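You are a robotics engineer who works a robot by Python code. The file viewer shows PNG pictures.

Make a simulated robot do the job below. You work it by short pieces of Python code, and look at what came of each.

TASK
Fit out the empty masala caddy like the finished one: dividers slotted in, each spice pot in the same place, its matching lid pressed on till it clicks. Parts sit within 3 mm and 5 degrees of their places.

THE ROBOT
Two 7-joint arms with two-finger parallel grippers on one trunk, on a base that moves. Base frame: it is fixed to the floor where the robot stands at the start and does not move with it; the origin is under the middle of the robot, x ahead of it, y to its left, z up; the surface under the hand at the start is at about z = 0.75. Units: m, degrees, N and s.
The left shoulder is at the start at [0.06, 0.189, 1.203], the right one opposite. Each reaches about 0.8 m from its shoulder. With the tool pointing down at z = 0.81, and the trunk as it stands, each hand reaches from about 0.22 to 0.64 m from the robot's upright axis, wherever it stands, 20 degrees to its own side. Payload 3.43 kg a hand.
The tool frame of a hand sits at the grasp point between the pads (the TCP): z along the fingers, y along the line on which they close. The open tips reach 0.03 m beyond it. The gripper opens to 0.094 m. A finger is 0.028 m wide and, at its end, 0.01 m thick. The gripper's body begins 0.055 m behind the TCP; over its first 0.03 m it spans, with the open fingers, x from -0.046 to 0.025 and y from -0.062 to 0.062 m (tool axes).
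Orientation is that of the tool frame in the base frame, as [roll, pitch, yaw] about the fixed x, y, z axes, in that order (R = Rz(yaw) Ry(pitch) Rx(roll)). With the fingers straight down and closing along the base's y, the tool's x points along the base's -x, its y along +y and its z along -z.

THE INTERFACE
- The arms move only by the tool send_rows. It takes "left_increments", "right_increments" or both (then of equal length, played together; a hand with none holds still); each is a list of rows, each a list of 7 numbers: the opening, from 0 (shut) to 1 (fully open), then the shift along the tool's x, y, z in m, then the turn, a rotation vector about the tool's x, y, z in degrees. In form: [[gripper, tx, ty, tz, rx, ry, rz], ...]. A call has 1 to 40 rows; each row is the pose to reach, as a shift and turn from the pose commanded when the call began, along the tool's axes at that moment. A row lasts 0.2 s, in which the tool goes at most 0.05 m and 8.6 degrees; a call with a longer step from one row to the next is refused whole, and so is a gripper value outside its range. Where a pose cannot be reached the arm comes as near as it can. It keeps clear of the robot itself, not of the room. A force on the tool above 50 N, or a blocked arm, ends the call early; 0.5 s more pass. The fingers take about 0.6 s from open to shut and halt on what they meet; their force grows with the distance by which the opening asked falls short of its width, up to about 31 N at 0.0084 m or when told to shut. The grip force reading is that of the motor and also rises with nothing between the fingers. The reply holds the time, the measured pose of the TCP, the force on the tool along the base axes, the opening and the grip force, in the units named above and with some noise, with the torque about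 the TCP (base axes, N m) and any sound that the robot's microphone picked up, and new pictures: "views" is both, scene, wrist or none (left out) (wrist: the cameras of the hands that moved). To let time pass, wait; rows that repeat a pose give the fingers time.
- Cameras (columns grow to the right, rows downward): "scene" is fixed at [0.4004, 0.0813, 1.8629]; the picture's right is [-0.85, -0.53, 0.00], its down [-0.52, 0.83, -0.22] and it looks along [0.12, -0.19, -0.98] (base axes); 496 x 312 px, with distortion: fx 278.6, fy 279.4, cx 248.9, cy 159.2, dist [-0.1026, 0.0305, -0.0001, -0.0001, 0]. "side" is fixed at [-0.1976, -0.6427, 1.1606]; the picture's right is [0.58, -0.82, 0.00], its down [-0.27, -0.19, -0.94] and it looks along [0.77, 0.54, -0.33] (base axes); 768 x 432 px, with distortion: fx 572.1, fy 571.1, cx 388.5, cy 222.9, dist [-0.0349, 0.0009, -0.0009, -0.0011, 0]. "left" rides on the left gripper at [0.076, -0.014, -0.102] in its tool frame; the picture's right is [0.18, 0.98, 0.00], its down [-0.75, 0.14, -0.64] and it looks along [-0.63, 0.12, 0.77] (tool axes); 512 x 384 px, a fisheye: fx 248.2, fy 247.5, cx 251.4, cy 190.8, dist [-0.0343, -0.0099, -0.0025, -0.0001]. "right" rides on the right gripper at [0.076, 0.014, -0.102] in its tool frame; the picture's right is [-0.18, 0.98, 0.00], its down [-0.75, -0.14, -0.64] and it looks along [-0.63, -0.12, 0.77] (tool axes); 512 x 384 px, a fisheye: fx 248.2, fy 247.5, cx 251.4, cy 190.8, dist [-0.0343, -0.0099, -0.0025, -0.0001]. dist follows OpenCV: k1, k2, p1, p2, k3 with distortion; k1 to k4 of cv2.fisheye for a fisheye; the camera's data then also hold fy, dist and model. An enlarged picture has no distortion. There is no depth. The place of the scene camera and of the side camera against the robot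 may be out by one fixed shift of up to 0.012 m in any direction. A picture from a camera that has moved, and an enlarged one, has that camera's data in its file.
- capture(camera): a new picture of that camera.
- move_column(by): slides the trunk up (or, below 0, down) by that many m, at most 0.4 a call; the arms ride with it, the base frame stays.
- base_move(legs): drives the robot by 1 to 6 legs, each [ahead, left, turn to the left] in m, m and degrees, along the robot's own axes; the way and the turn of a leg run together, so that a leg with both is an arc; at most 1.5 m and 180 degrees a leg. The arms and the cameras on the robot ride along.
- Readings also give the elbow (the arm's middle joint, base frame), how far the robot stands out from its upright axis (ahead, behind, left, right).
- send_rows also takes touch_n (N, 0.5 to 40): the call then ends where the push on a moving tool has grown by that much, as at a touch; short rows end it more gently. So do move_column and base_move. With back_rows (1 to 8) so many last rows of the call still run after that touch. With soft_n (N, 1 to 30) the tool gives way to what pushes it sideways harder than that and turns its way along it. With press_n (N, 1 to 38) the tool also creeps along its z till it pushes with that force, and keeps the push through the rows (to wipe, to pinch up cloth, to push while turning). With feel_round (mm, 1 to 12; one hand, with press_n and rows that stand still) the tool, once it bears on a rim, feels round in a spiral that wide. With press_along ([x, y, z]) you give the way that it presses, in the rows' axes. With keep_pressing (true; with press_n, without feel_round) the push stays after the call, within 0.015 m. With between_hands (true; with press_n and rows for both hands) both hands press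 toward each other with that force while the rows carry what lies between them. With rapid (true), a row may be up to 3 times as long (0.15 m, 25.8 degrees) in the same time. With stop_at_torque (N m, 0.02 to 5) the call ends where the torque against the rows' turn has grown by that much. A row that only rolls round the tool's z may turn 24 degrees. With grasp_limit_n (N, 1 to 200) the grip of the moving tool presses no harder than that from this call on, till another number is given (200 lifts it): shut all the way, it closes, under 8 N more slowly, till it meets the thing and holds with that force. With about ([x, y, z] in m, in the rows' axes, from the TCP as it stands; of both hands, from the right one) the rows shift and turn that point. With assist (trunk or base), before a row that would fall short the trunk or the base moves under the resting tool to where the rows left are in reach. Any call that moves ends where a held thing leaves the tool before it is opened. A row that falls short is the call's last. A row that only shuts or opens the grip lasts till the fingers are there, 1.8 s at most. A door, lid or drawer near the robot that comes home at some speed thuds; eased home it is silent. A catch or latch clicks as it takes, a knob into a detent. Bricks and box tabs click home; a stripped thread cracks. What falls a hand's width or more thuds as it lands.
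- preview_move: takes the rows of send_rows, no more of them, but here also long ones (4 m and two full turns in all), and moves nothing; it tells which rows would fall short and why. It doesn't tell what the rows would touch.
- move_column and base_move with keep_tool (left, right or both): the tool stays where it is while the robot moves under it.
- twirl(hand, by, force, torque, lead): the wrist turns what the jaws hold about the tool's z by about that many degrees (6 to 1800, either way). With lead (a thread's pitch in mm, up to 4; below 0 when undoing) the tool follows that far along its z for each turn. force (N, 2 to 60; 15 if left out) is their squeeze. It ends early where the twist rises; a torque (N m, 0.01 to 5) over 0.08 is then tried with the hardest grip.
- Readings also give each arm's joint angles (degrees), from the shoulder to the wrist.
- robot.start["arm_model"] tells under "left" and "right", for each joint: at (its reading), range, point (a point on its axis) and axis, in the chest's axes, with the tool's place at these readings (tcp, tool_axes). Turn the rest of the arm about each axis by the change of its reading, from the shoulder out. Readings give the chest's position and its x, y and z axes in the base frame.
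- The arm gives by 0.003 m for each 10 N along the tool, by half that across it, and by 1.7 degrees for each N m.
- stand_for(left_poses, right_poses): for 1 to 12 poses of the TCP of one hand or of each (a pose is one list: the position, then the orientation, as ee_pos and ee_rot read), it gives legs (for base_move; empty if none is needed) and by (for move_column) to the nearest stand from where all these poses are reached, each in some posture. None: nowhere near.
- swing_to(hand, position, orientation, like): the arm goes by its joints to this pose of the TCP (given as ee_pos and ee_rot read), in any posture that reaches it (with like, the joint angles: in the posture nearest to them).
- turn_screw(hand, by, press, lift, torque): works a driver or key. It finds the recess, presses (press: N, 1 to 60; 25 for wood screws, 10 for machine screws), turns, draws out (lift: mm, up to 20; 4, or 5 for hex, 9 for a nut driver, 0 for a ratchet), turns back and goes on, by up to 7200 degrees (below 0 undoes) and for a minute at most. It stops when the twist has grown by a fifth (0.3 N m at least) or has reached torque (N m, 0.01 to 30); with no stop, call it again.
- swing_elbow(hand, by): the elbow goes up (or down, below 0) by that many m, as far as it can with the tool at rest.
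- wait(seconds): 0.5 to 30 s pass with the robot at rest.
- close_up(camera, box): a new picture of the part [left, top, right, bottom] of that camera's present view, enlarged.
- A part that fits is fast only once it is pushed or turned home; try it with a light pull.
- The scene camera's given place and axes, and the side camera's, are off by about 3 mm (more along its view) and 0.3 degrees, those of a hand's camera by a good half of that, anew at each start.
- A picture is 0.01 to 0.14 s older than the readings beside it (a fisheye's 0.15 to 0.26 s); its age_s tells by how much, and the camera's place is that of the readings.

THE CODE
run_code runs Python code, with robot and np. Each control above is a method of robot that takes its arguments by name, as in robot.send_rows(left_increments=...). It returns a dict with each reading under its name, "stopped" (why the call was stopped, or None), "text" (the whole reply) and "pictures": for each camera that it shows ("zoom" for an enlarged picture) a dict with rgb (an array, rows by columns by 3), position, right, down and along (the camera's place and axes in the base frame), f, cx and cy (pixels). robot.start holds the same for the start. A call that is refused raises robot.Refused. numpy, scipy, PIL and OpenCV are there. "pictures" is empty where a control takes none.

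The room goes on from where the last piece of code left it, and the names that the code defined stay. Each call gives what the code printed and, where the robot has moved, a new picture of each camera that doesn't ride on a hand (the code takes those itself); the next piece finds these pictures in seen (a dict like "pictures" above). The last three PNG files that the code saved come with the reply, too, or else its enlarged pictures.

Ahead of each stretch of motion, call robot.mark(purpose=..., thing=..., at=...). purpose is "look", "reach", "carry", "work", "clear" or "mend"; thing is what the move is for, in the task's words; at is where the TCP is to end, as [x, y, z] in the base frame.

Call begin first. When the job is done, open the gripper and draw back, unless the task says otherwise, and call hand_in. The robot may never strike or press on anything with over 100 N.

Request:
begin()

```text
The code runs in /workdir/runs/start0.
time_s: 0.0
left_ee_pos: [0.3614, 0.3851, 1.0258]
left_ee_rot: [-179.9, -0.1, -179.9]
left_wrist_force: [-0.5, -0.2, 0.6]
left_wrist_torque: [0.05, -0.02, 0.02]
left_opening: 0.0939
left_grip_force: 0.0
left_joint angles: [33.0, 19.1, 24.6, 104.9, 0.0, 31.4, -33.0]
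left_elbow: [0.2158, 0.2931, 1.4458]
right_ee_pos: [0.3011, -0.1774, 1.1007]
right_ee_rot: [-179.9, -0.1, 180.0]
right_wrist_force: [0.1, 0.2, 0.3]
right_wrist_torque: [-0.01, 0.01, 0.02]
right_opening: 0.0938
right_grip_force: 0.0
right_joint angles: [-2.5, -8.6, 24.3, 128.0, 0.0, 36.3, 2.5]
right_elbow: [0.1103, -0.1874, 1.5027]
trunk travel left (down, up): [-0.775, 0.215]
robot x, y, heading: [-0.0011, -0.0006, 0.0]
stands out: [0.415, 0.23, 0.446, 0.256]
chest position: [0.0009, 0.0009, 1.2032]
chest axes: [[1.0, 0.0, -0.0009], [0.0, 1.0, -0.0006], [0.0009, 0.0006, 1.0]]
at 0 s; pictures: scene, side
```

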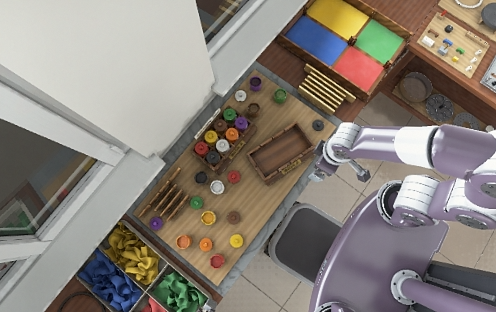

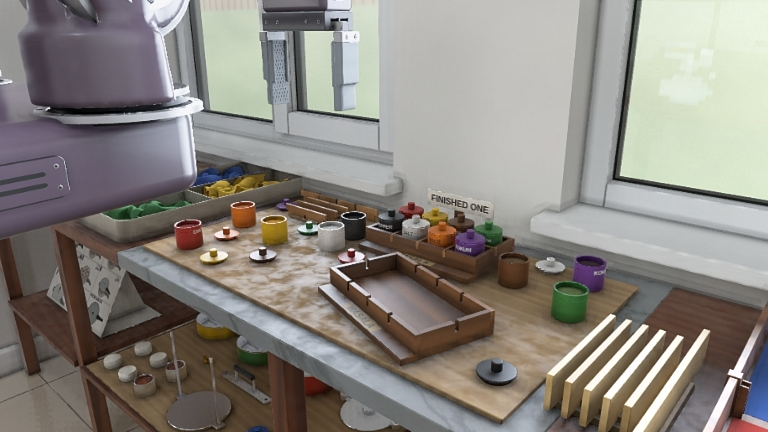

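```python
import json
print(robot.start.keys())
for k,v in robot.start.items():
    if k not in('pictures','text'): print(k, v)
for k,v in robot.start['pictures'].items():
    print(k,{a:(b if a!='rgb' else b.shape) for a,b in v.items()})
from PIL import Image
def save(p,name): Image.fromarray(p['rgb']).save(name)
z=robot.close_up(camera='scene',box=[180,60,340,200]); print(z.keys()); 
z1=z['pictures']['zoom']; print({a:(b if a!='rgb' else b.shape) for a,b in z1.items()}); save(z1,'a.png')
z2=robot.close_up(camera='scene',box=[125,150,275,290])['pictures']['zoom']; save(z2,'b.png')
z3=robot.close_up(camera='side',box=[340,170,540,300])['pictures']['zoom']; save(z3,'c.png')
```

```text
dict_keys(['stopped', 'text', 'time_s', 'left_ee_pos', 'left_ee_rot', 'left_wrist_force', 'left_wrist_torque', 'left_opening', 'left_grip_force', 'left_joint angles', 'left_elbow', 'right_ee_pos', 'right_ee_rot', 'right_wrist_force', 'right_wrist_torque', 'right_opening', 'right_grip_force', 'right_joint angles', 'right_elbow', 'trunk travel left (down, up)', 'robot x, y, heading', 'stands out', 'chest position', 'chest axes', 'pictures', 'arm_model'])
stopped None
time_s 0.0
left_ee_pos [0.3614, 0.3851, 1.0258]
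left_ee_rot [-179.9, -0.1, -179.9]
left_wrist_force [-0.5, -0.2, 0.6]
left_wrist_torque [0.05, -0.02, 0.02]
left_opening 0.0939
left_grip_force 0.0
left_joint angles [33.0, 19.1, 24.6, 104.9, 0.0, 31.4, -33.0]
left_elbow [0.2158, 0.2931, 1.4458]
right_ee_pos [0.3011, -0.1774, 1.1007]
right_ee_rot [-179.9, -0.1, 180.0]
right_wrist_force [0.1, 0.2, 0.3]
right_wrist_torque [-0.01, 0.01, 0.02]
right_opening 0.0938
right_grip_force 0.0
right_joint angles [-2.5, -8.6, 24.3, 128.0, 0.0, 36.3, 2.5]
right_elbow [0.1103, -0.1874, 1.5027]
trunk travel left (down, up) [-0.775, 0.215]
robot x, y, heading [-0.0011, -0.0006, 0.0]
stands out [0.415, 0.23, 0.446, 0.256]
chest position [0.0009, 0.0009, 1.2032]
chest axes [[1.0, 0.0, -0.0009], [0.0, 1.0, -0.0006], [0.0009, 0.0006, 1.0]]
arm_model {'left': {'at': [33.01, 19.09, 24.64, 104.86, 0.0, 31.42, -33.01], 'range': [[-129.0, 129.0], [-18.0, 155.0], [-26.0, 95.0], [2.0, 147.0], [-164.0, 164.0], [-115.0, 55.0], [-172.0, 172.0]], 'point': [[0.059, 0.1882, -0.0994], [0.0589, 0.1881, 0.0006], [0.1023, 0.2163, 0.1506], [0.2153, 0.2897, 0.2415], [0.278, 0.3305, 0.1858], [0.3585, 0.3828, 0.029], [0.3586, 0.3828, -0.041]], 'axis': [[-0.0009, -0.0006, 1.0], [-0.5448, 0.8386, 0.0], [-0.5448, 0.8386, 0.0], [-0.5448, 0.8386, 0.0], [-0.4379, -0.2845, 0.8529], [-0.5448, 0.8386, 0.0], [-0.0009, -0.0006, 1.0]], 'slides': [False, False, False, False, False, False, False], 'tcp': [0.3587, 0.3829, -0.176], 'tool_axes': [[-1.0, 0.0001, -0.0009], [0.0001, 1.0, 0.0006], [0.0009, 0.0006, -1.0]]}, 'right': {'at': [-2.5, -8.63, 24.32, 128.05, -0.03, 36.27, 2.52], 'range': [[-129.0, 129.0], [-18.0, 155.0], [-26.0, 95.0], [2.0, 147.0], [-164.0, 164.0], [-115.0, 55.0], [-172.0, 172.0]], 'point': [[0.059, -0.1895, -0.0997], [0.0589, -0.1895, 0.0003], [0.035, -0.1907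, 0.1573], [0.1111, -0.1874, 0.3008], [0.1902, -0.1839, 0.2516], [0.299, -0.1791, 0.1034], [0.2991, -0.1791, 0.0334]], 'axis': [[0.0009, 0.0006, -1.0], [-0.0436, 0.999, 0.0005], [-0.0436, 0.999, 0.0005], [-0.0436, 0.999, 0.0005], [0.5917, 0.0263, -0.8057], [-0.044, 0.999, 0.0002], [0.0009, 0.0003, -1.0]], 'slides': [False, False, False, False, False, False, False], 'tcp': [0.2992, -0.1791, -0.1016], 'tool_axes': [[-1.0, 0.0, -0.0009], [0.0, 1.0, 0.0003], [0.0009, 0.0003, -1.0]]}}
scene {'position': array([0.4004, 0.0813, 1.8629]), 'right': array([-0.8487, -0.529 ,  0.    ]), 'down': array([-0.5161,  0.8281, -0.2187]), 'along': array([ 0.1157, -0.1856, -0.9758]), 'f': 278.6, 'cx': 248.9, 'cy': 159.2, 'fy': 279.4, 'dist': array([-1.026e-01,  3.050e-02, -1.000e-04, -1.000e-04,  0.000e+00]), 'model': 'radial', 'age_s': 0.025, 'rgb': (312, 496, 3)}
right {'position': array([ 0.2251, -0.1623,  1.2021]), 'right': array([ 1.834e-01,  9.830e-01, -9.000e-04]), 'down': array([ 0.7528, -0.1399,  0.6433]), 'along': array([ 0.6322, -0.1186, -0.7657]), 'f': 248.2, 'cx': 251.4, 'cy': 190.8, 'fy': 247.5, 'dist': array([-0.0343, -0.0099, -0.0025, -0.0001]), 'model': 'fisheye', 'age_s': 0.183, 'rgb': (384, 512, 3)}
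left {'position': array([0.2842, 0.3703, 1.1278]), 'right': array([-0.1817,  0.9833, -0.    ]), 'down': array([0.7538, 0.1394, 0.6421]), 'along': array([ 0.6314,  0.1167, -0.7665]), 'f': 248.2, 'cx': 251.4, 'cy': 190.8, 'fy': 247.5, 'dist': array([-0.0343, -0.0099, -0.0025, -0.0001]), 'model': 'fisheye', 'age_s': 0.246, 'rgb': (384, 512, 3)}
side {'position': array([-0.1976, -0.6427,  1.1606]), 'right': array([ 0.5759, -0.8175,  0.    ]), 'down': array([-0.2677, -0.1885, -0.9449]), 'along': array([ 0.7725,  0.5441, -0.3274]), 'f': 572.1, 'cx': 388.5, 'cy': 222.9, 'fy': 571.1, 'dist': array([-0.0349,  0.0009, -0.0009, -0.0011,  0.    ]), 'model': 'radial', 'age_s': 0.028, 'rgb': (432, 768, 3)}
dict_keys(['stopped', 'text', '2.19 times; it has an f, cx and cy of its own', 'pictures'])
{'position': array([0.4004, 0.0813, 1.8629]), 'right': array([-0.8487, -0.529 ,  0.    ]), 'down': array([-0.5161,  0.8281, -0.2187]), 'along': array([ 0.1157, -0.1856, -0.9758]), 'f': 609.4, 'cx': 222.8, 'cy': 221.3, 'age_s': 0.025, 'rgb': (312, 496, 3)}
at 0 s; pictures: a.png, b.png, c.png
```

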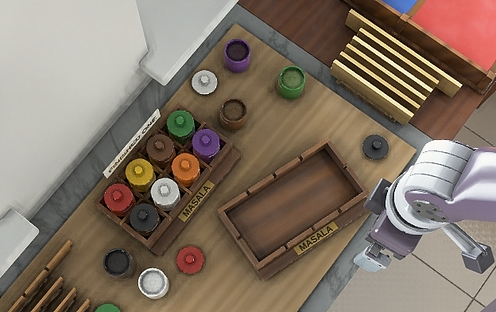

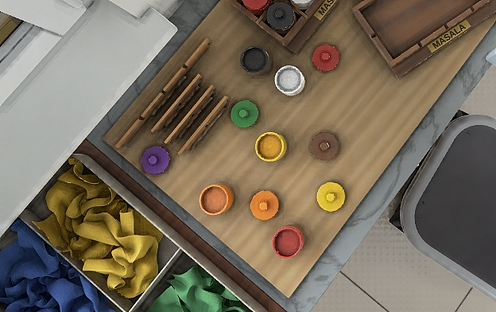

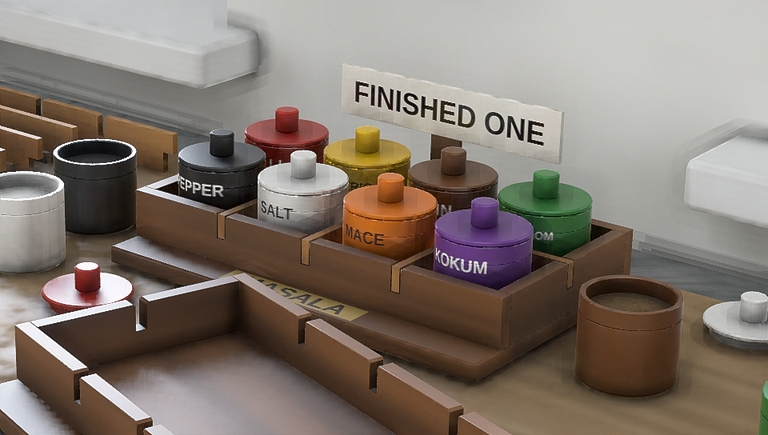

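```python
def zoom(cam,box,name=None):
    p=robot.close_up(camera=cam,box=box)['pictures']['zoom']
    if name: save(p,name)
    return p
z4=zoom('scene',[125,165,208,217+5],'a.png')
z5=zoom('side',[262,170,390,242],'b.png')
L=robot.capture(camera='left')['pictures']['left'];R=robot.capture(camera='right')['pictures']['right']
Image.fromarray(np.hstack([L['rgb'],R['rgb']])).save('c.png')
```

```text
at 0 s; pictures: a.png, b.png, c.png
```

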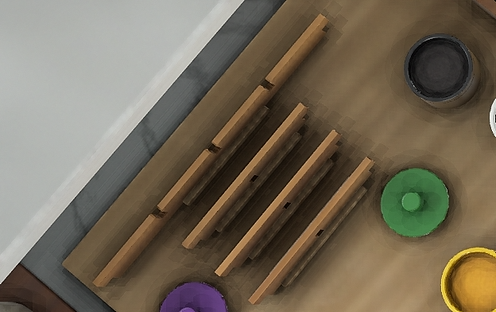

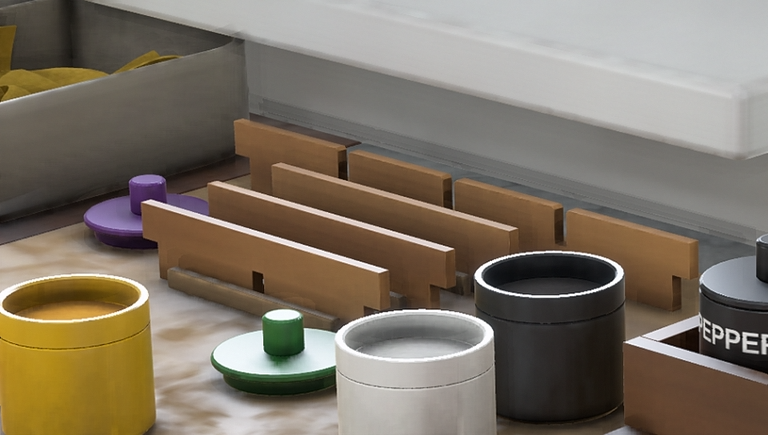

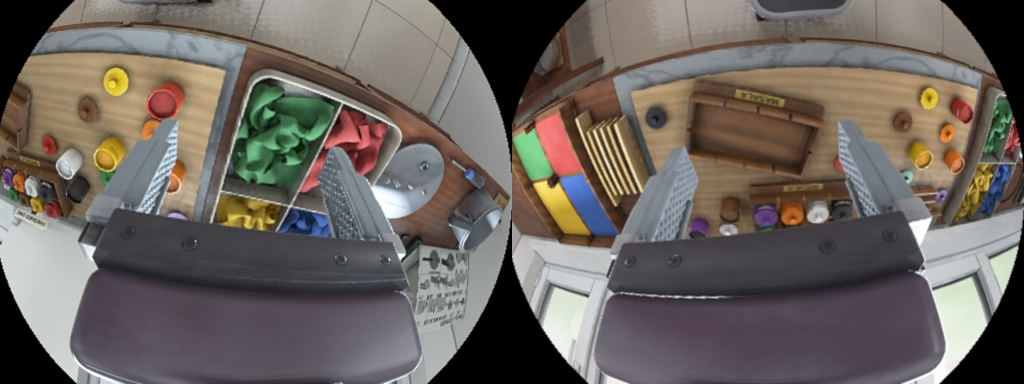

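```python
import cv2, os, pickle
from scipy.spatial.transform import Rotation as Rot
from scipy.optimize import least_squares
np.set_printoptions(precision=4,suppress=True,linewidth=160)
def camR(c): return np.array([c['right'],c['down'],c['along']])
def proj(c,P):
    P=np.atleast_2d(np.array(P,float)); q=(P-c['position'])@camR(c).T
    x=q[:,0]/q[:,2]; y=q[:,1]/q[:,2]; fy=c.get('fy',c['f'])
    m=c.get('model')
    if m=='radial':
        k1,k2,p1,p2,k3=c['dist']; r2=x*x+y*y; s=1+k1*r2+k2*r2**2+k3*r2**3
        x,y=x*s+2*p1*x*y+p2*(r2+2*x*x), y*s+p1*(r2+2*y*y)+2*p2*x*y
    elif m=='fisheye':
        k=c['dist']; rr=np.hypot(q[:,0],q[:,1]); th=np.arctan2(rr,q[:,2]); td=th*(1+k[0]*th**2+k[1]*th**4+k[2]*th**6+k[3]*th**8)
        x=q[:,0]/np.maximum(rr,1e-9)*td; y=q[:,1]/np.maximum(rr,1e-9)*td
    return np.c_[c['f']*x+c['cx'],fy*y+c['cy']]
def ray(c,uv):
    u,v=uv; fy=c.get('fy',c['f']); m=c.get('model')
    K=np.array([[c['f'],0,c['cx']],[0,fy,c['cy']],[0,0,1.]])
    if m=='radial': x,y=cv2.undistortPoints(np.array([[[u,v]]],float),K,np.array(c['dist']))[0,0]
    elif m=='fisheye': x,y=cv2.fisheye.undistortPoints(np.array([[[u,v]]],float),K,np.array(c['dist']))[0,0]
    else: x,y=(u-c['cx'])/c['f'],(v-c['cy'])/fy
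    d=camR(c).T@np.array([x,y,1.]); return d/np.linalg.norm(d)
def onz(c,uv,z):
    d=ray(c,uv); return c['position']+d*(z-c['position'][2])/d[2]
def tri(obs):
    A=np.zeros((3,3));b=np.zeros(3)
    for c,uv in obs:
        d=ray(c,uv); M=np.eye(3)-np.outer(d,d); A+=M; b+=M@c['position']
    P=np.linalg.solve(A,b)
    res=[np.linalg.norm(np.cross(P-c['position'],ray(c,uv))) for c,uv in obs]
    return P,np.array(res)
def savebig(p,name,s=2):
    im=p['rgb'] if isinstance(p,dict) else p
    Image.fromarray(cv2.resize(im,None,fx=s,fy=s,interpolation=cv2.INTER_CUBIC)).save(name)
S0=robot.start['pictures']
zc=zoom('scene',[235,122,330,186]); savebig(zc,'a.png')
zs=zoom('side',[315,240,500,370]); savebig(zs,'b.png',1.5)
zr=zoom('right',[165,70,325,190]); savebig(zr,'c.png')
for p in (zc,zs,zr): print({a:(b if a!='rgb' else b.shape) for a,b in p.items()})
```

```text
{'position': array([0.4004, 0.0813, 1.8629]), 'right': array([-0.8487, -0.529 ,  0.    ]), 'down': array([-0.5161,  0.8281, -0.2187]), 'along': array([ 0.1157, -0.1856, -0.9758]), 'f': 1346.4, 'cx': 83.5, 'cy': 181.0, 'age_s': 0.025, 'rgb': (312, 496, 3)}
{'position': array([-0.1976, -0.6427,  1.1606]), 'right': array([ 0.5759, -0.8175,  0.    ]), 'down': array([-0.2677, -0.1885, -0.9449]), 'along': array([ 0.7725,  0.5441, -0.3274]), 'f': 1900.2, 'cx': 320.1, 'cy': -56.9, 'age_s': 0.028, 'rgb': (435, 768, 3)}
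{'position': array([ 0.2251, -0.1623,  1.2021]), 'right': array([ 0.1834,  0.983 , -0.0009]), 'down': array([ 0.7528, -0.1399,  0.6433]), 'along': array([ 0.6322, -0.1186, -0.7657]), 'f': 688.8, 'cx': 278.4, 'cy': 452.2, 'age_s': 0.183, 'rgb': (512, 512, 3)}
at 0 s; pictures: a.png, b.png, c.png
```

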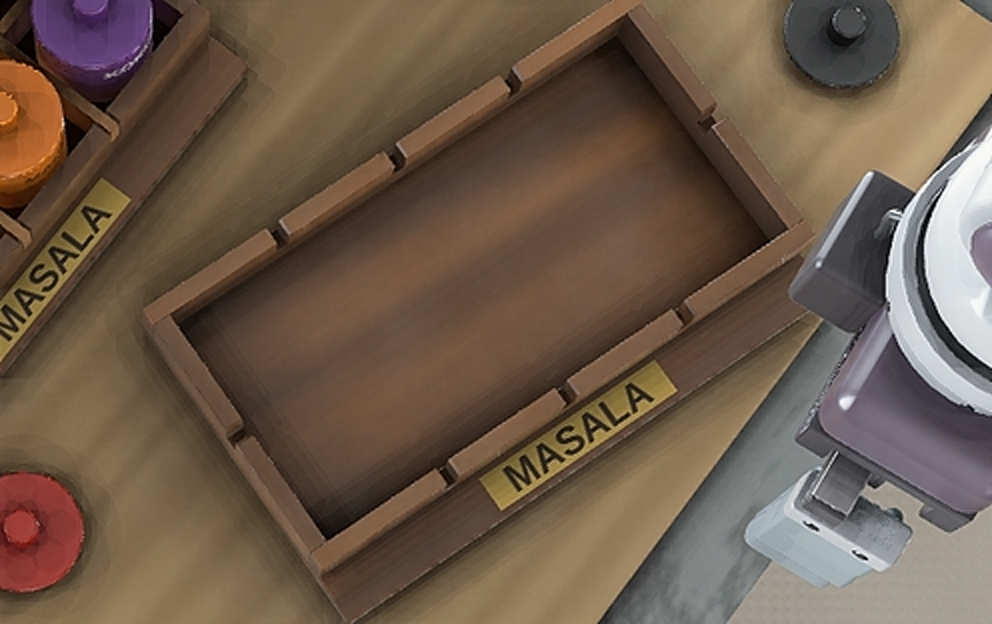

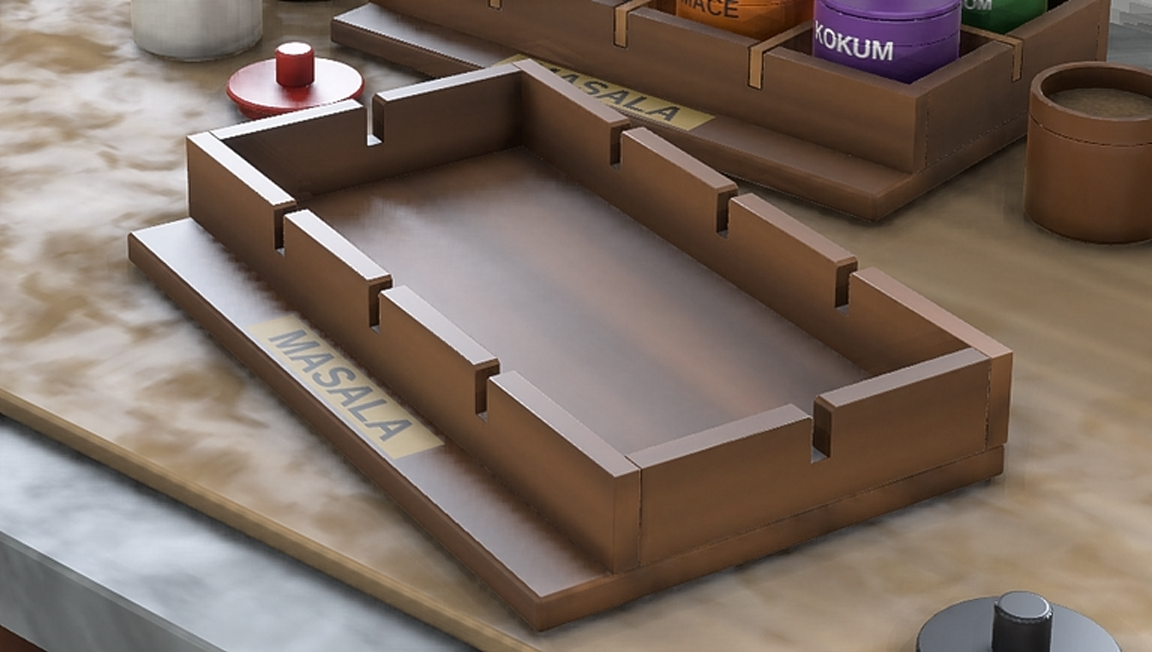

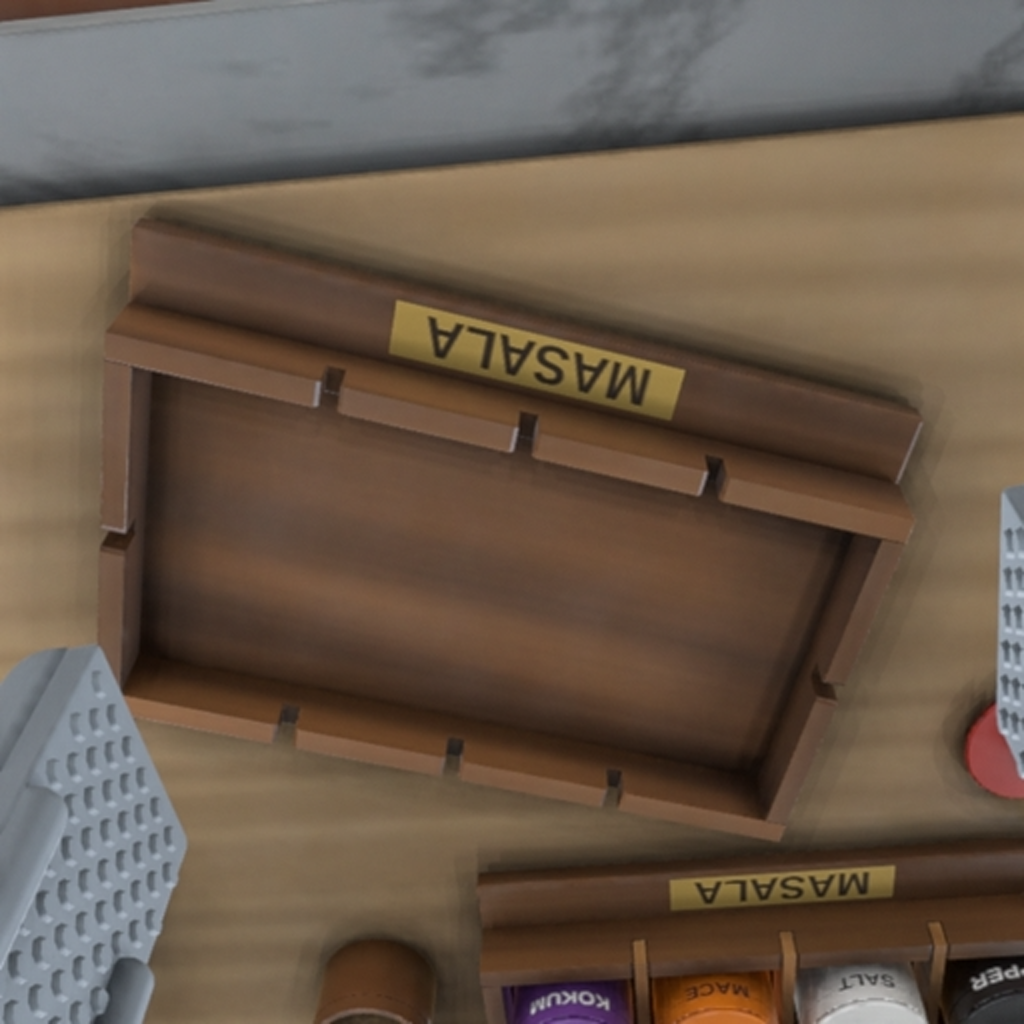

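```python
def un(uv,s): return ((uv[0]+.5)/s-.5,(uv[1]+.5)/s-.5)
pts={'FR':[(813,233),(615,478),(106,332)],'FL':[(323,573),(187,137),(914,517)],'BL':[(142,311),(530,58),(781,840)]}
for k,(a,b,c) in pts.items():
    o=[(zc,un(a,2)),(zs,un(b,1.5)),(zr,un(c,2))]
    print(k,tri(o),tri(o[:2]),tri(o[1:]),tri([o[0],o[2]]))
zf=zoom('scene',[185,100,268,175]); savebig(zf,'a.png',2.5)
zf2=zoom('side',[355,185,520,290]); savebig(zf2,'b.png',1.5)
zl=zoom('left',[0,50,200,240]); savebig(zl,'c.png')
```

```text
FR (array([ 0.3294, -0.3108,  0.7961]), array([0.003 , 0.0016, 0.0031])) (array([ 0.3316, -0.3093,  0.7954]), array([0.0013, 0.0013])) (array([ 0.3271, -0.3126,  0.7985]), array([0.0011, 0.0011])) (array([ 0.3299, -0.315 ,  0.7834]), array([0.0022, 0.0022]))
FL (array([ 0.4288, -0.0847,  0.7948]), array([0.0031, 0.0029, 0.0031])) (array([ 0.4304, -0.0831,  0.7956]), array([0.0023, 0.0023])) (array([ 0.4256, -0.0885,  0.7987]), array([0.0015, 0.0015])) (array([ 0.4298, -0.0841,  0.7857]), array([0.0014, 0.0014]))
BL (array([ 0.5474, -0.1367,  0.7953]), array([0.0022, 0.0023, 0.0021])) (array([ 0.5483, -0.1358,  0.7961]), array([0.0018, 0.0018])) (array([ 0.5447, -0.1389,  0.7977]), array([0.0014, 0.0014])) (array([ 0.5483, -0.1366,  0.7905]), array([0.0012, 0.0012]))
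at 0 s; pictures: a.png, b.png, c.png
```

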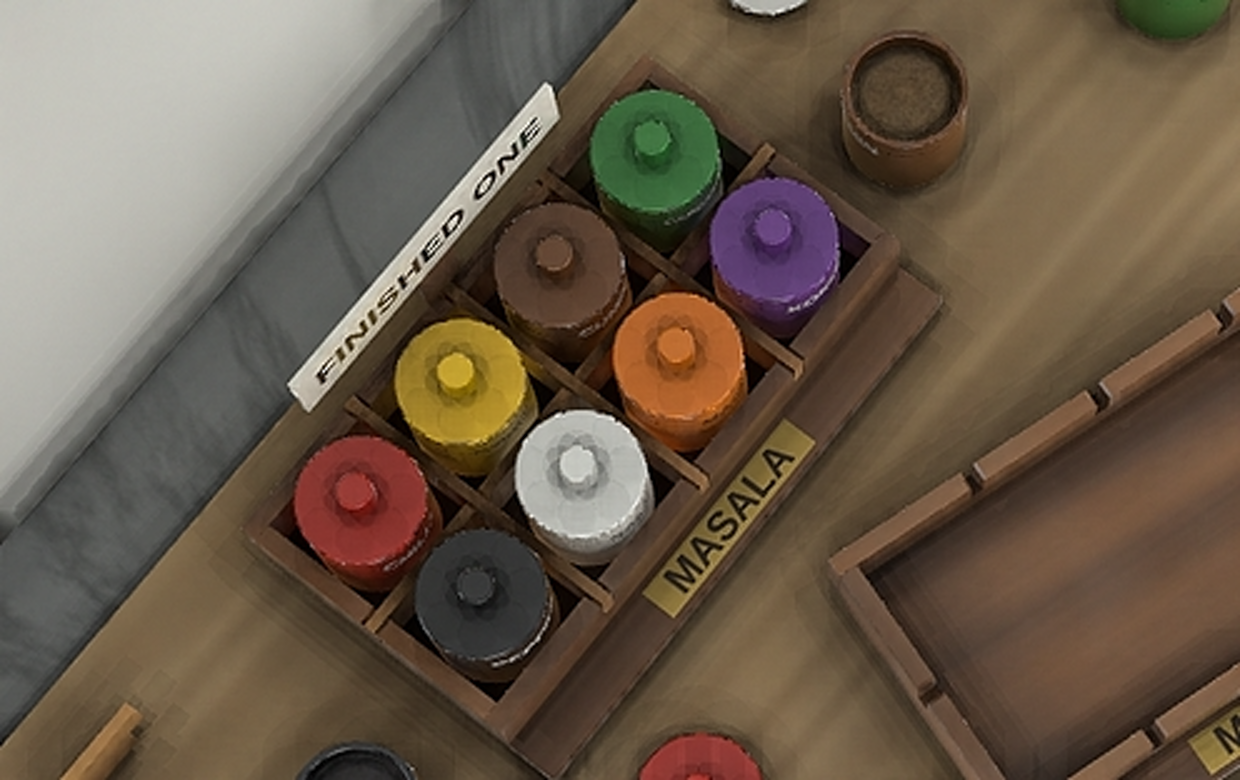

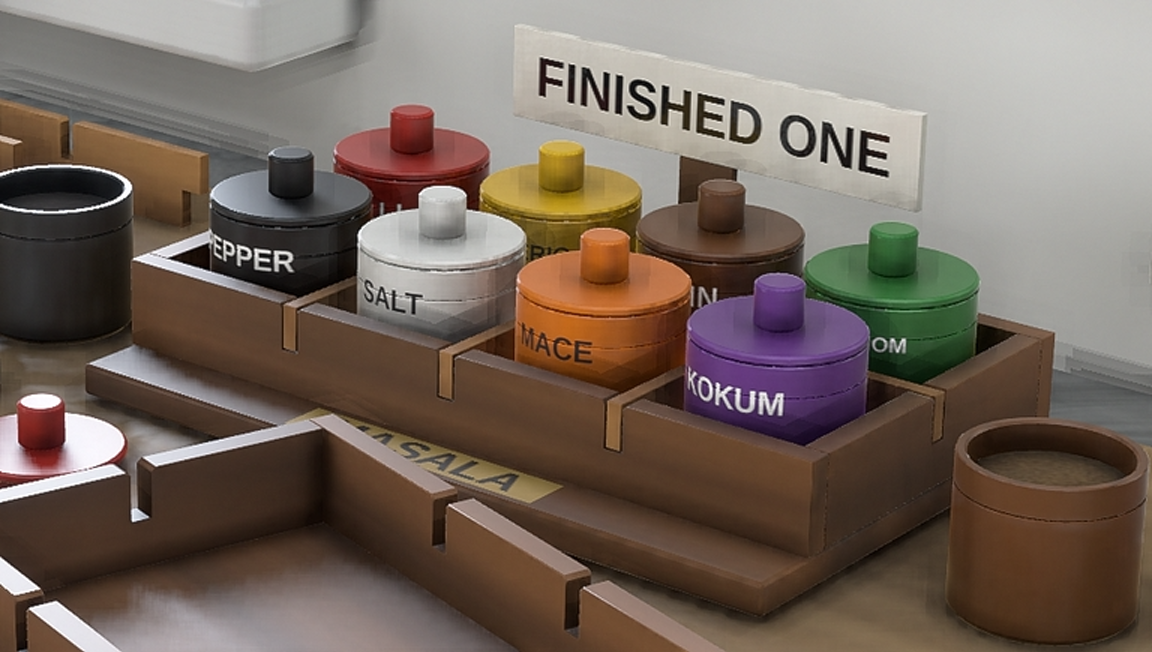

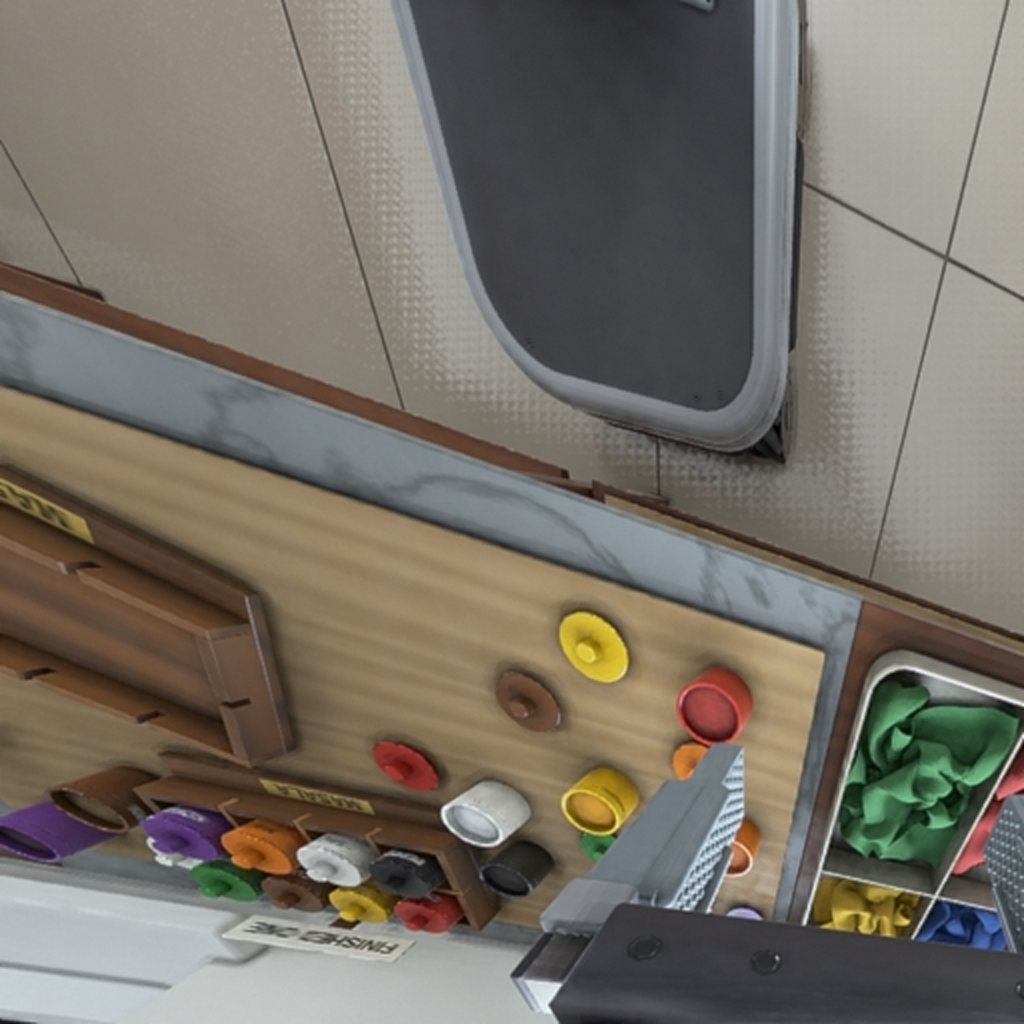

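```python
def mosaic(cam,box,bw,bh,stepx,stepy):
    # returns a virtual pinhole picture, 6x
    base=S0[cam]; tiles=[]
    for y in np.arange(box[1],box[3]-bh+stepy,stepy):
        for x in np.arange(box[0],box[2]-bw+stepx,stepx):
            tiles.append(zoom(cam,[int(x),int(y),int(x+bw),int(y+bh)]))
    f=base['f']*6
    ext=[]
    for t in tiles:
        h,w=t['rgb'].shape[:2]; s=f/t['f']
        ext.append([(-t['cx'])*s,(-t['cy'])*s,(w-1-t['cx'])*s,(h-1-t['cy'])*s])
    ext=np.array(ext); x0,y0=np.floor(ext[:,:2].min(0)); x1,y1=np.ceil(ext[:,2:].max(0))
    W,H=int(x1-x0),int(y1-y0); acc=np.zeros((H,W,3)); ws=np.zeros((H,W))
    for t in tiles:
        h,w=t['rgb'].shape[:2]; s=f/t['f']
        M=np.array([[s,0,-t['cx']*s-x0],[0,s,-t['cy']*s-y0]])
        wy=np.minimum(np.arange(h)+1,h-np.arange(h)); wx=np.minimum(np.arange(w)+1,w-np.arange(w))
        wt=(np.minimum(wy[:,None],wx[None,:]).astype(np.float32))**3
        im=cv2.warpAffine(t['rgb'].astype(np.float32),M,(W,H),flags=cv2.INTER_CUBIC,borderMode=cv2.BORDER_REPLICATE); ww=cv2.warpAffine(wt,M,(W,H))
        acc+=im*ww[...,None]; ws+=ww
    out=dict(position=tiles[0]['position'],right=tiles[0]['right'],down=tiles[0]['down'],along=tiles[0]['along'],f=f,cx=-x0,cy=-y0,rgb=np.clip(acc/np.maximum(ws,1e-6)[...,None],0,255).astype(np.uint8))
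    return out
MS=mosaic('scene',[125,62,345,292],82,52,70,44)
MD=mosaic('side',[165,180,625,400],128,72,112,60)
print(MS['rgb'].shape,MD['rgb'].shape,MS['f'],MS['cx'],MS['cy'],MD['f'],MD['cx'],MD['cy'])
save(MS,'a.png')
Image.fromarray(MD['rgb'][:700,:1400]).save('b.png')
Image.fromarray(MD['rgb'][300:1400,1700:]).save('c.png')
```

```text
Traceback (most recent call last):
  File "code5", line 24, in <module>
    MS=mosaic('scene',[125,62,345,292],82,52,70,44)
  File "code5", line 7, in mosaic
    tiles.append(zoom(cam,[int(x),int(y),int(x+bw),int(y+bh)]))
                 ~~~~^^^^^^^^^^^^^^^^^^^^^^^^^^^^^^^^^^^^^^^^^
  File "code2", line 3, in zoom
    p=robot.close_up(camera=cam,box=box)['pictures']['zoom']
      ~~~~~~~~~~~~~~^^^^^^^^^^^^^^^^^^^^
Refused: 334 is not a number from 0 to 312
at 0 s; pictures: 027_zoom.png, 028_zoom.png, 029_zoom.png
```

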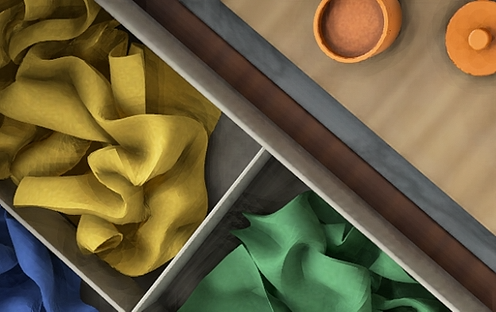

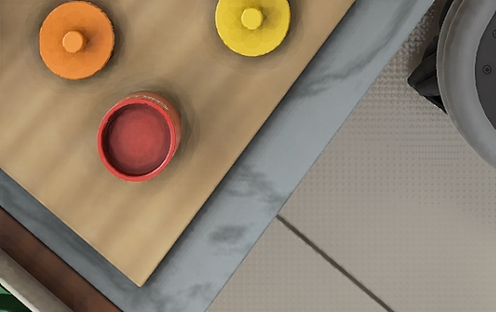

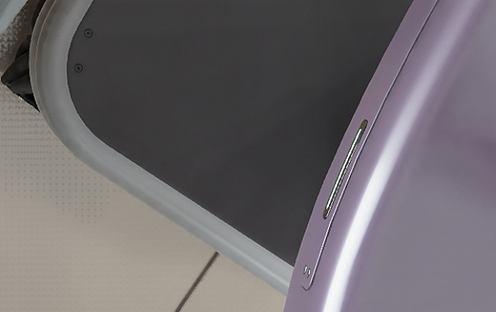

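```python
MS=mosaic('scene',[125,62,345,290],82,52,70,44)
MD=mosaic('side',[165,180,625,400],128,72,112,60)
print(MS['rgb'].shape,MD['rgb'].shape,MS['f'],MS['cx'],MS['cy'],MD['f'],MD['cx'],MD['cy'])
save(MS,'a.png')
Image.fromarray(MD['rgb'][:700,:1400]).save('b.png')
Image.fromarray(MD['rgb'][300:1400,1700:]).save('c.png')
```

```text
(1415, 1403, 3) (1535, 2818, 3) 1671.6000000000001 784.0 600.0 3432.6000000000004 1355.0 262.0
at 0 s; pictures: a.png, b.png, c.png
```

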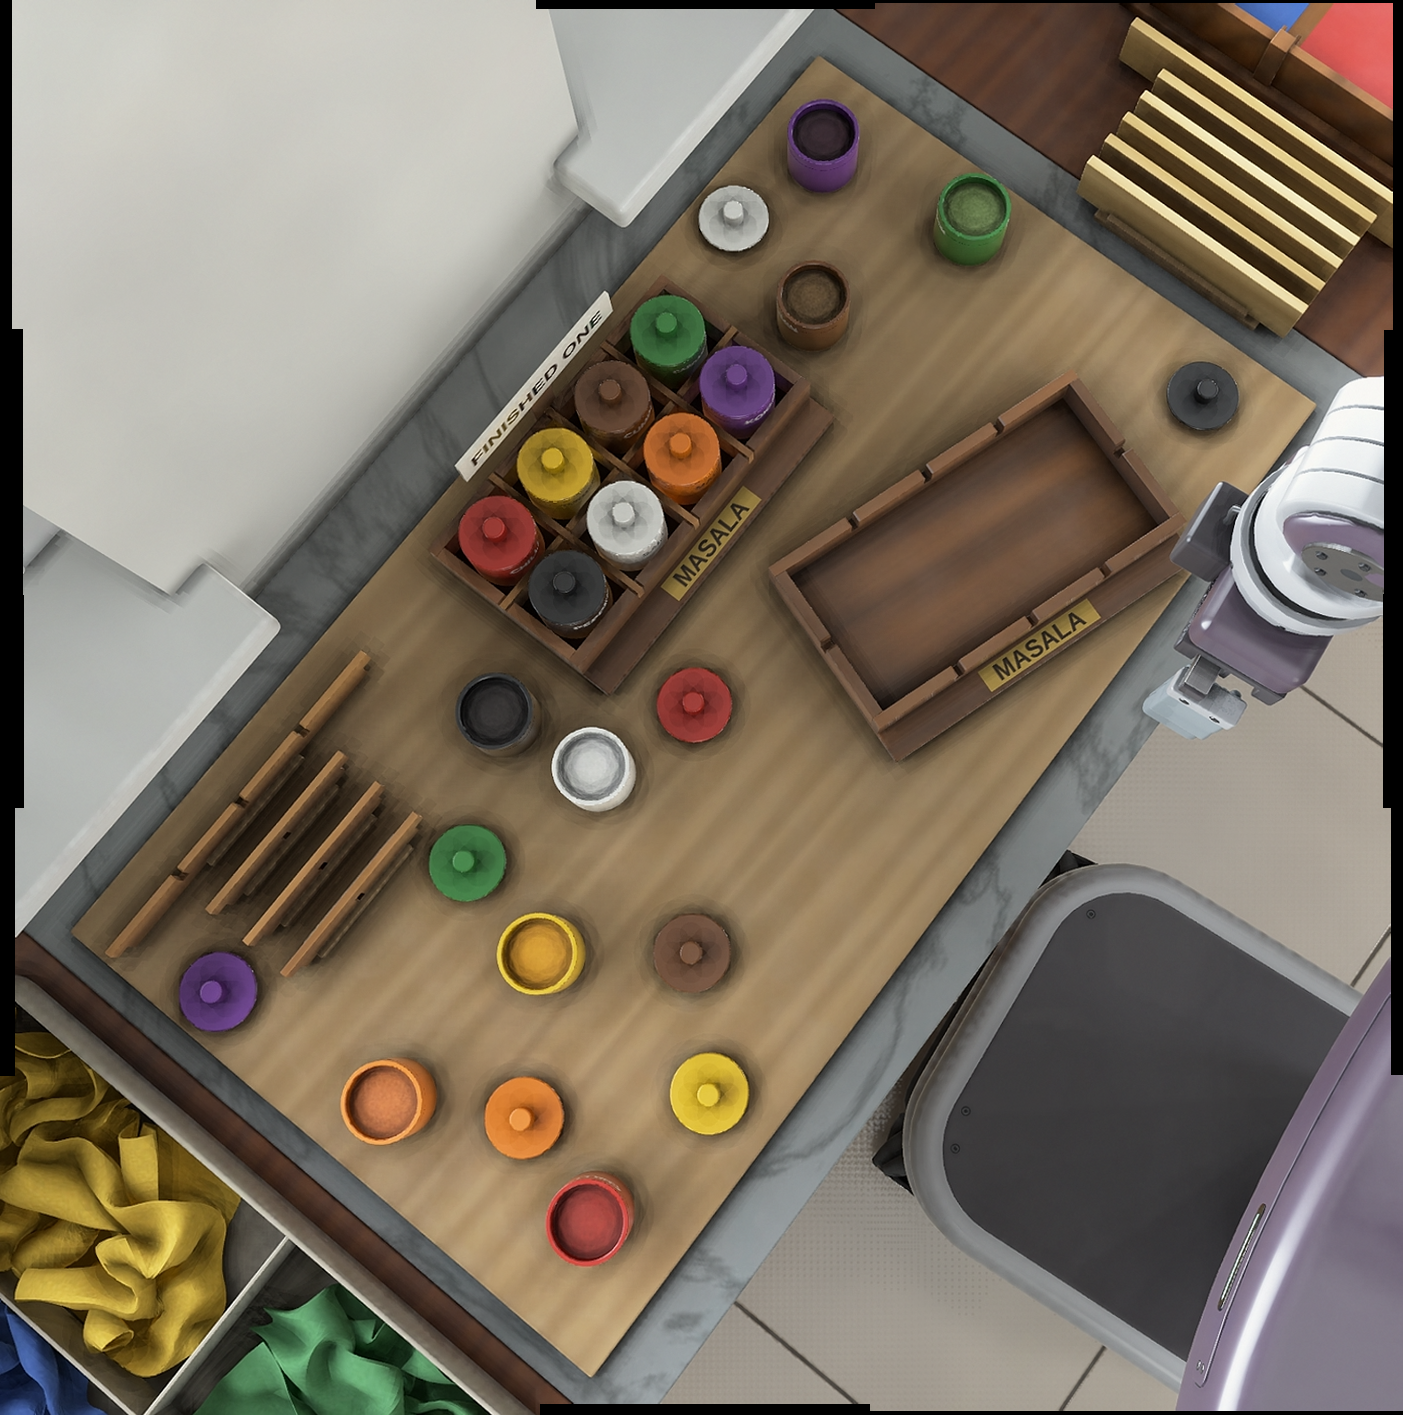

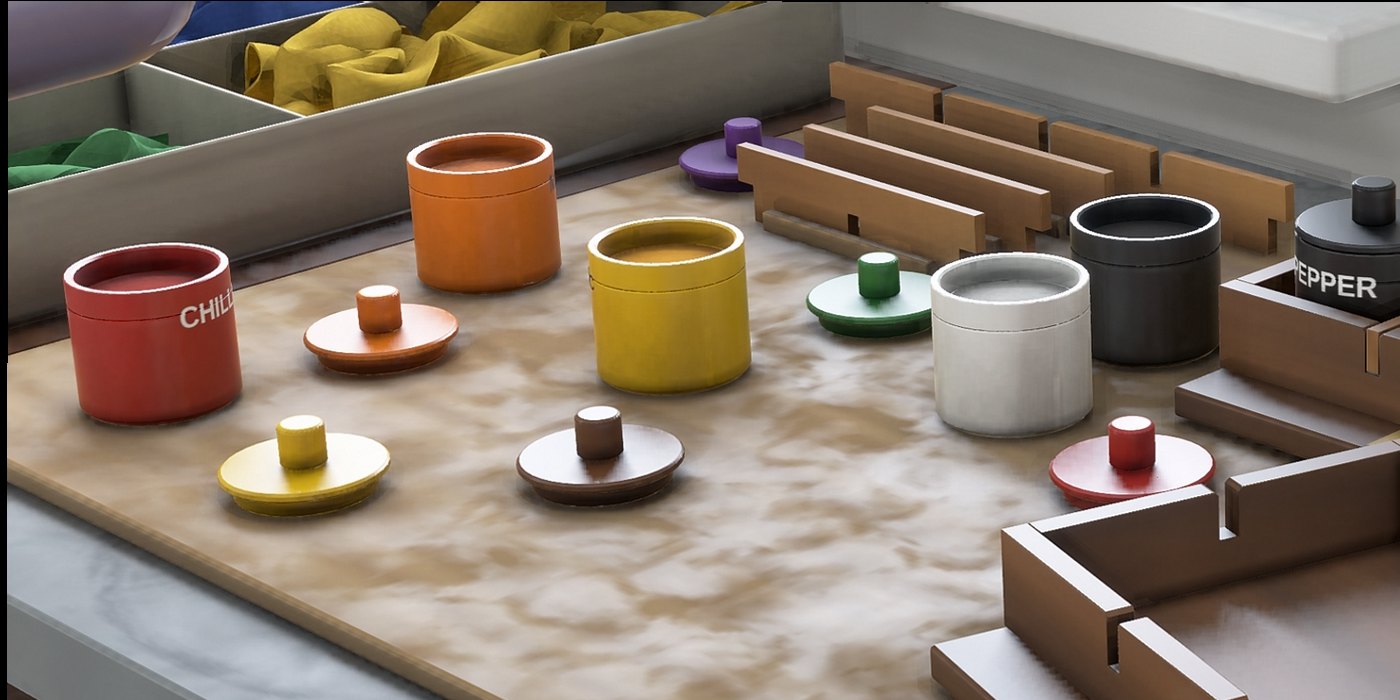

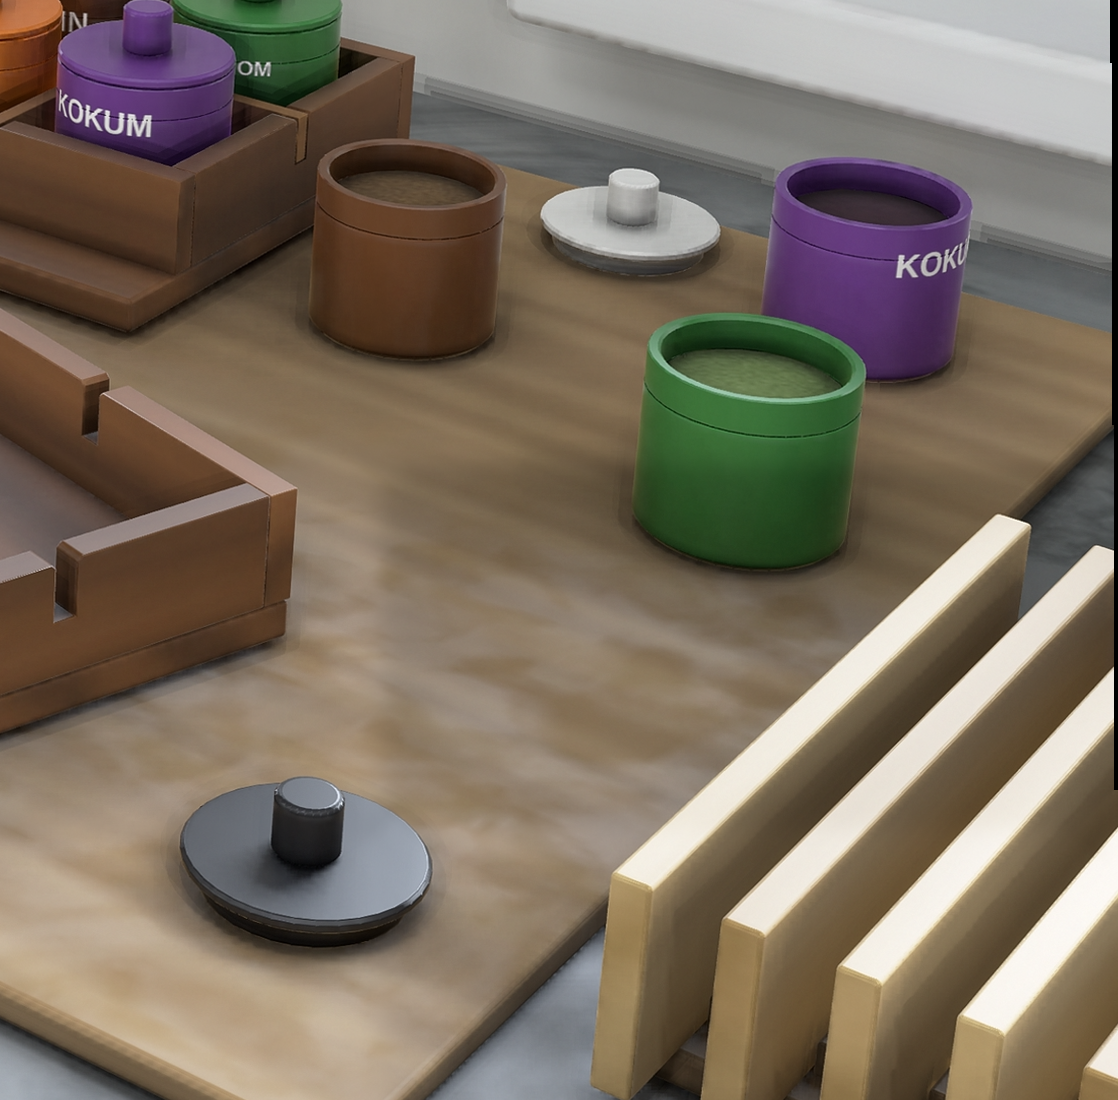

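```python
zr2=zoom('right',[355,75,465,185]); savebig(zr2,'a.png')
zr3=zoom('right',[125,90,225,190]); savebig(zr3,'b.png')
zl2=zoom('left',[45,60,195,210]); savebig(zl2,'c.png')
for p in (zr2,zr3,zl2): print({a:(b if a!='rgb' else b.shape) for a,b in p.items()})
```

```text
{'position': array([ 0.2251, -0.1623,  1.2021]), 'right': array([ 0.1834,  0.983 , -0.0009]), 'down': array([ 0.7528, -0.1399,  0.6433]), 'along': array([ 0.6322, -0.1186, -0.7657]), 'f': 500.1, 'cx': -223.6, 'cy': 462.0, 'age_s': 0.183, 'rgb': (512, 512, 3)}
{'position': array([ 0.2251, -0.1623,  1.2021]), 'right': array([ 0.1834,  0.983 , -0.0009]), 'down': array([ 0.7528, -0.1399,  0.6433]), 'along': array([ 0.6322, -0.1186, -0.7657]), 'f': 1016.4, 'cx': 620.2, 'cy': 505.6, 'age_s': 0.183, 'rgb': (512, 512, 3)}
{'position': array([0.2842, 0.3703, 1.1278]), 'right': array([-0.1817,  0.9833, -0.    ]), 'down': array([0.7538, 0.1394, 0.6421]), 'along': array([ 0.6314,  0.1167, -0.7665]), 'f': 425.4, 'cx': 610.7, 'cy': 426.9, 'age_s': 0.246, 'rgb': (512, 512, 3)}
at 0 s; pictures: a.png, b.png, c.png
```

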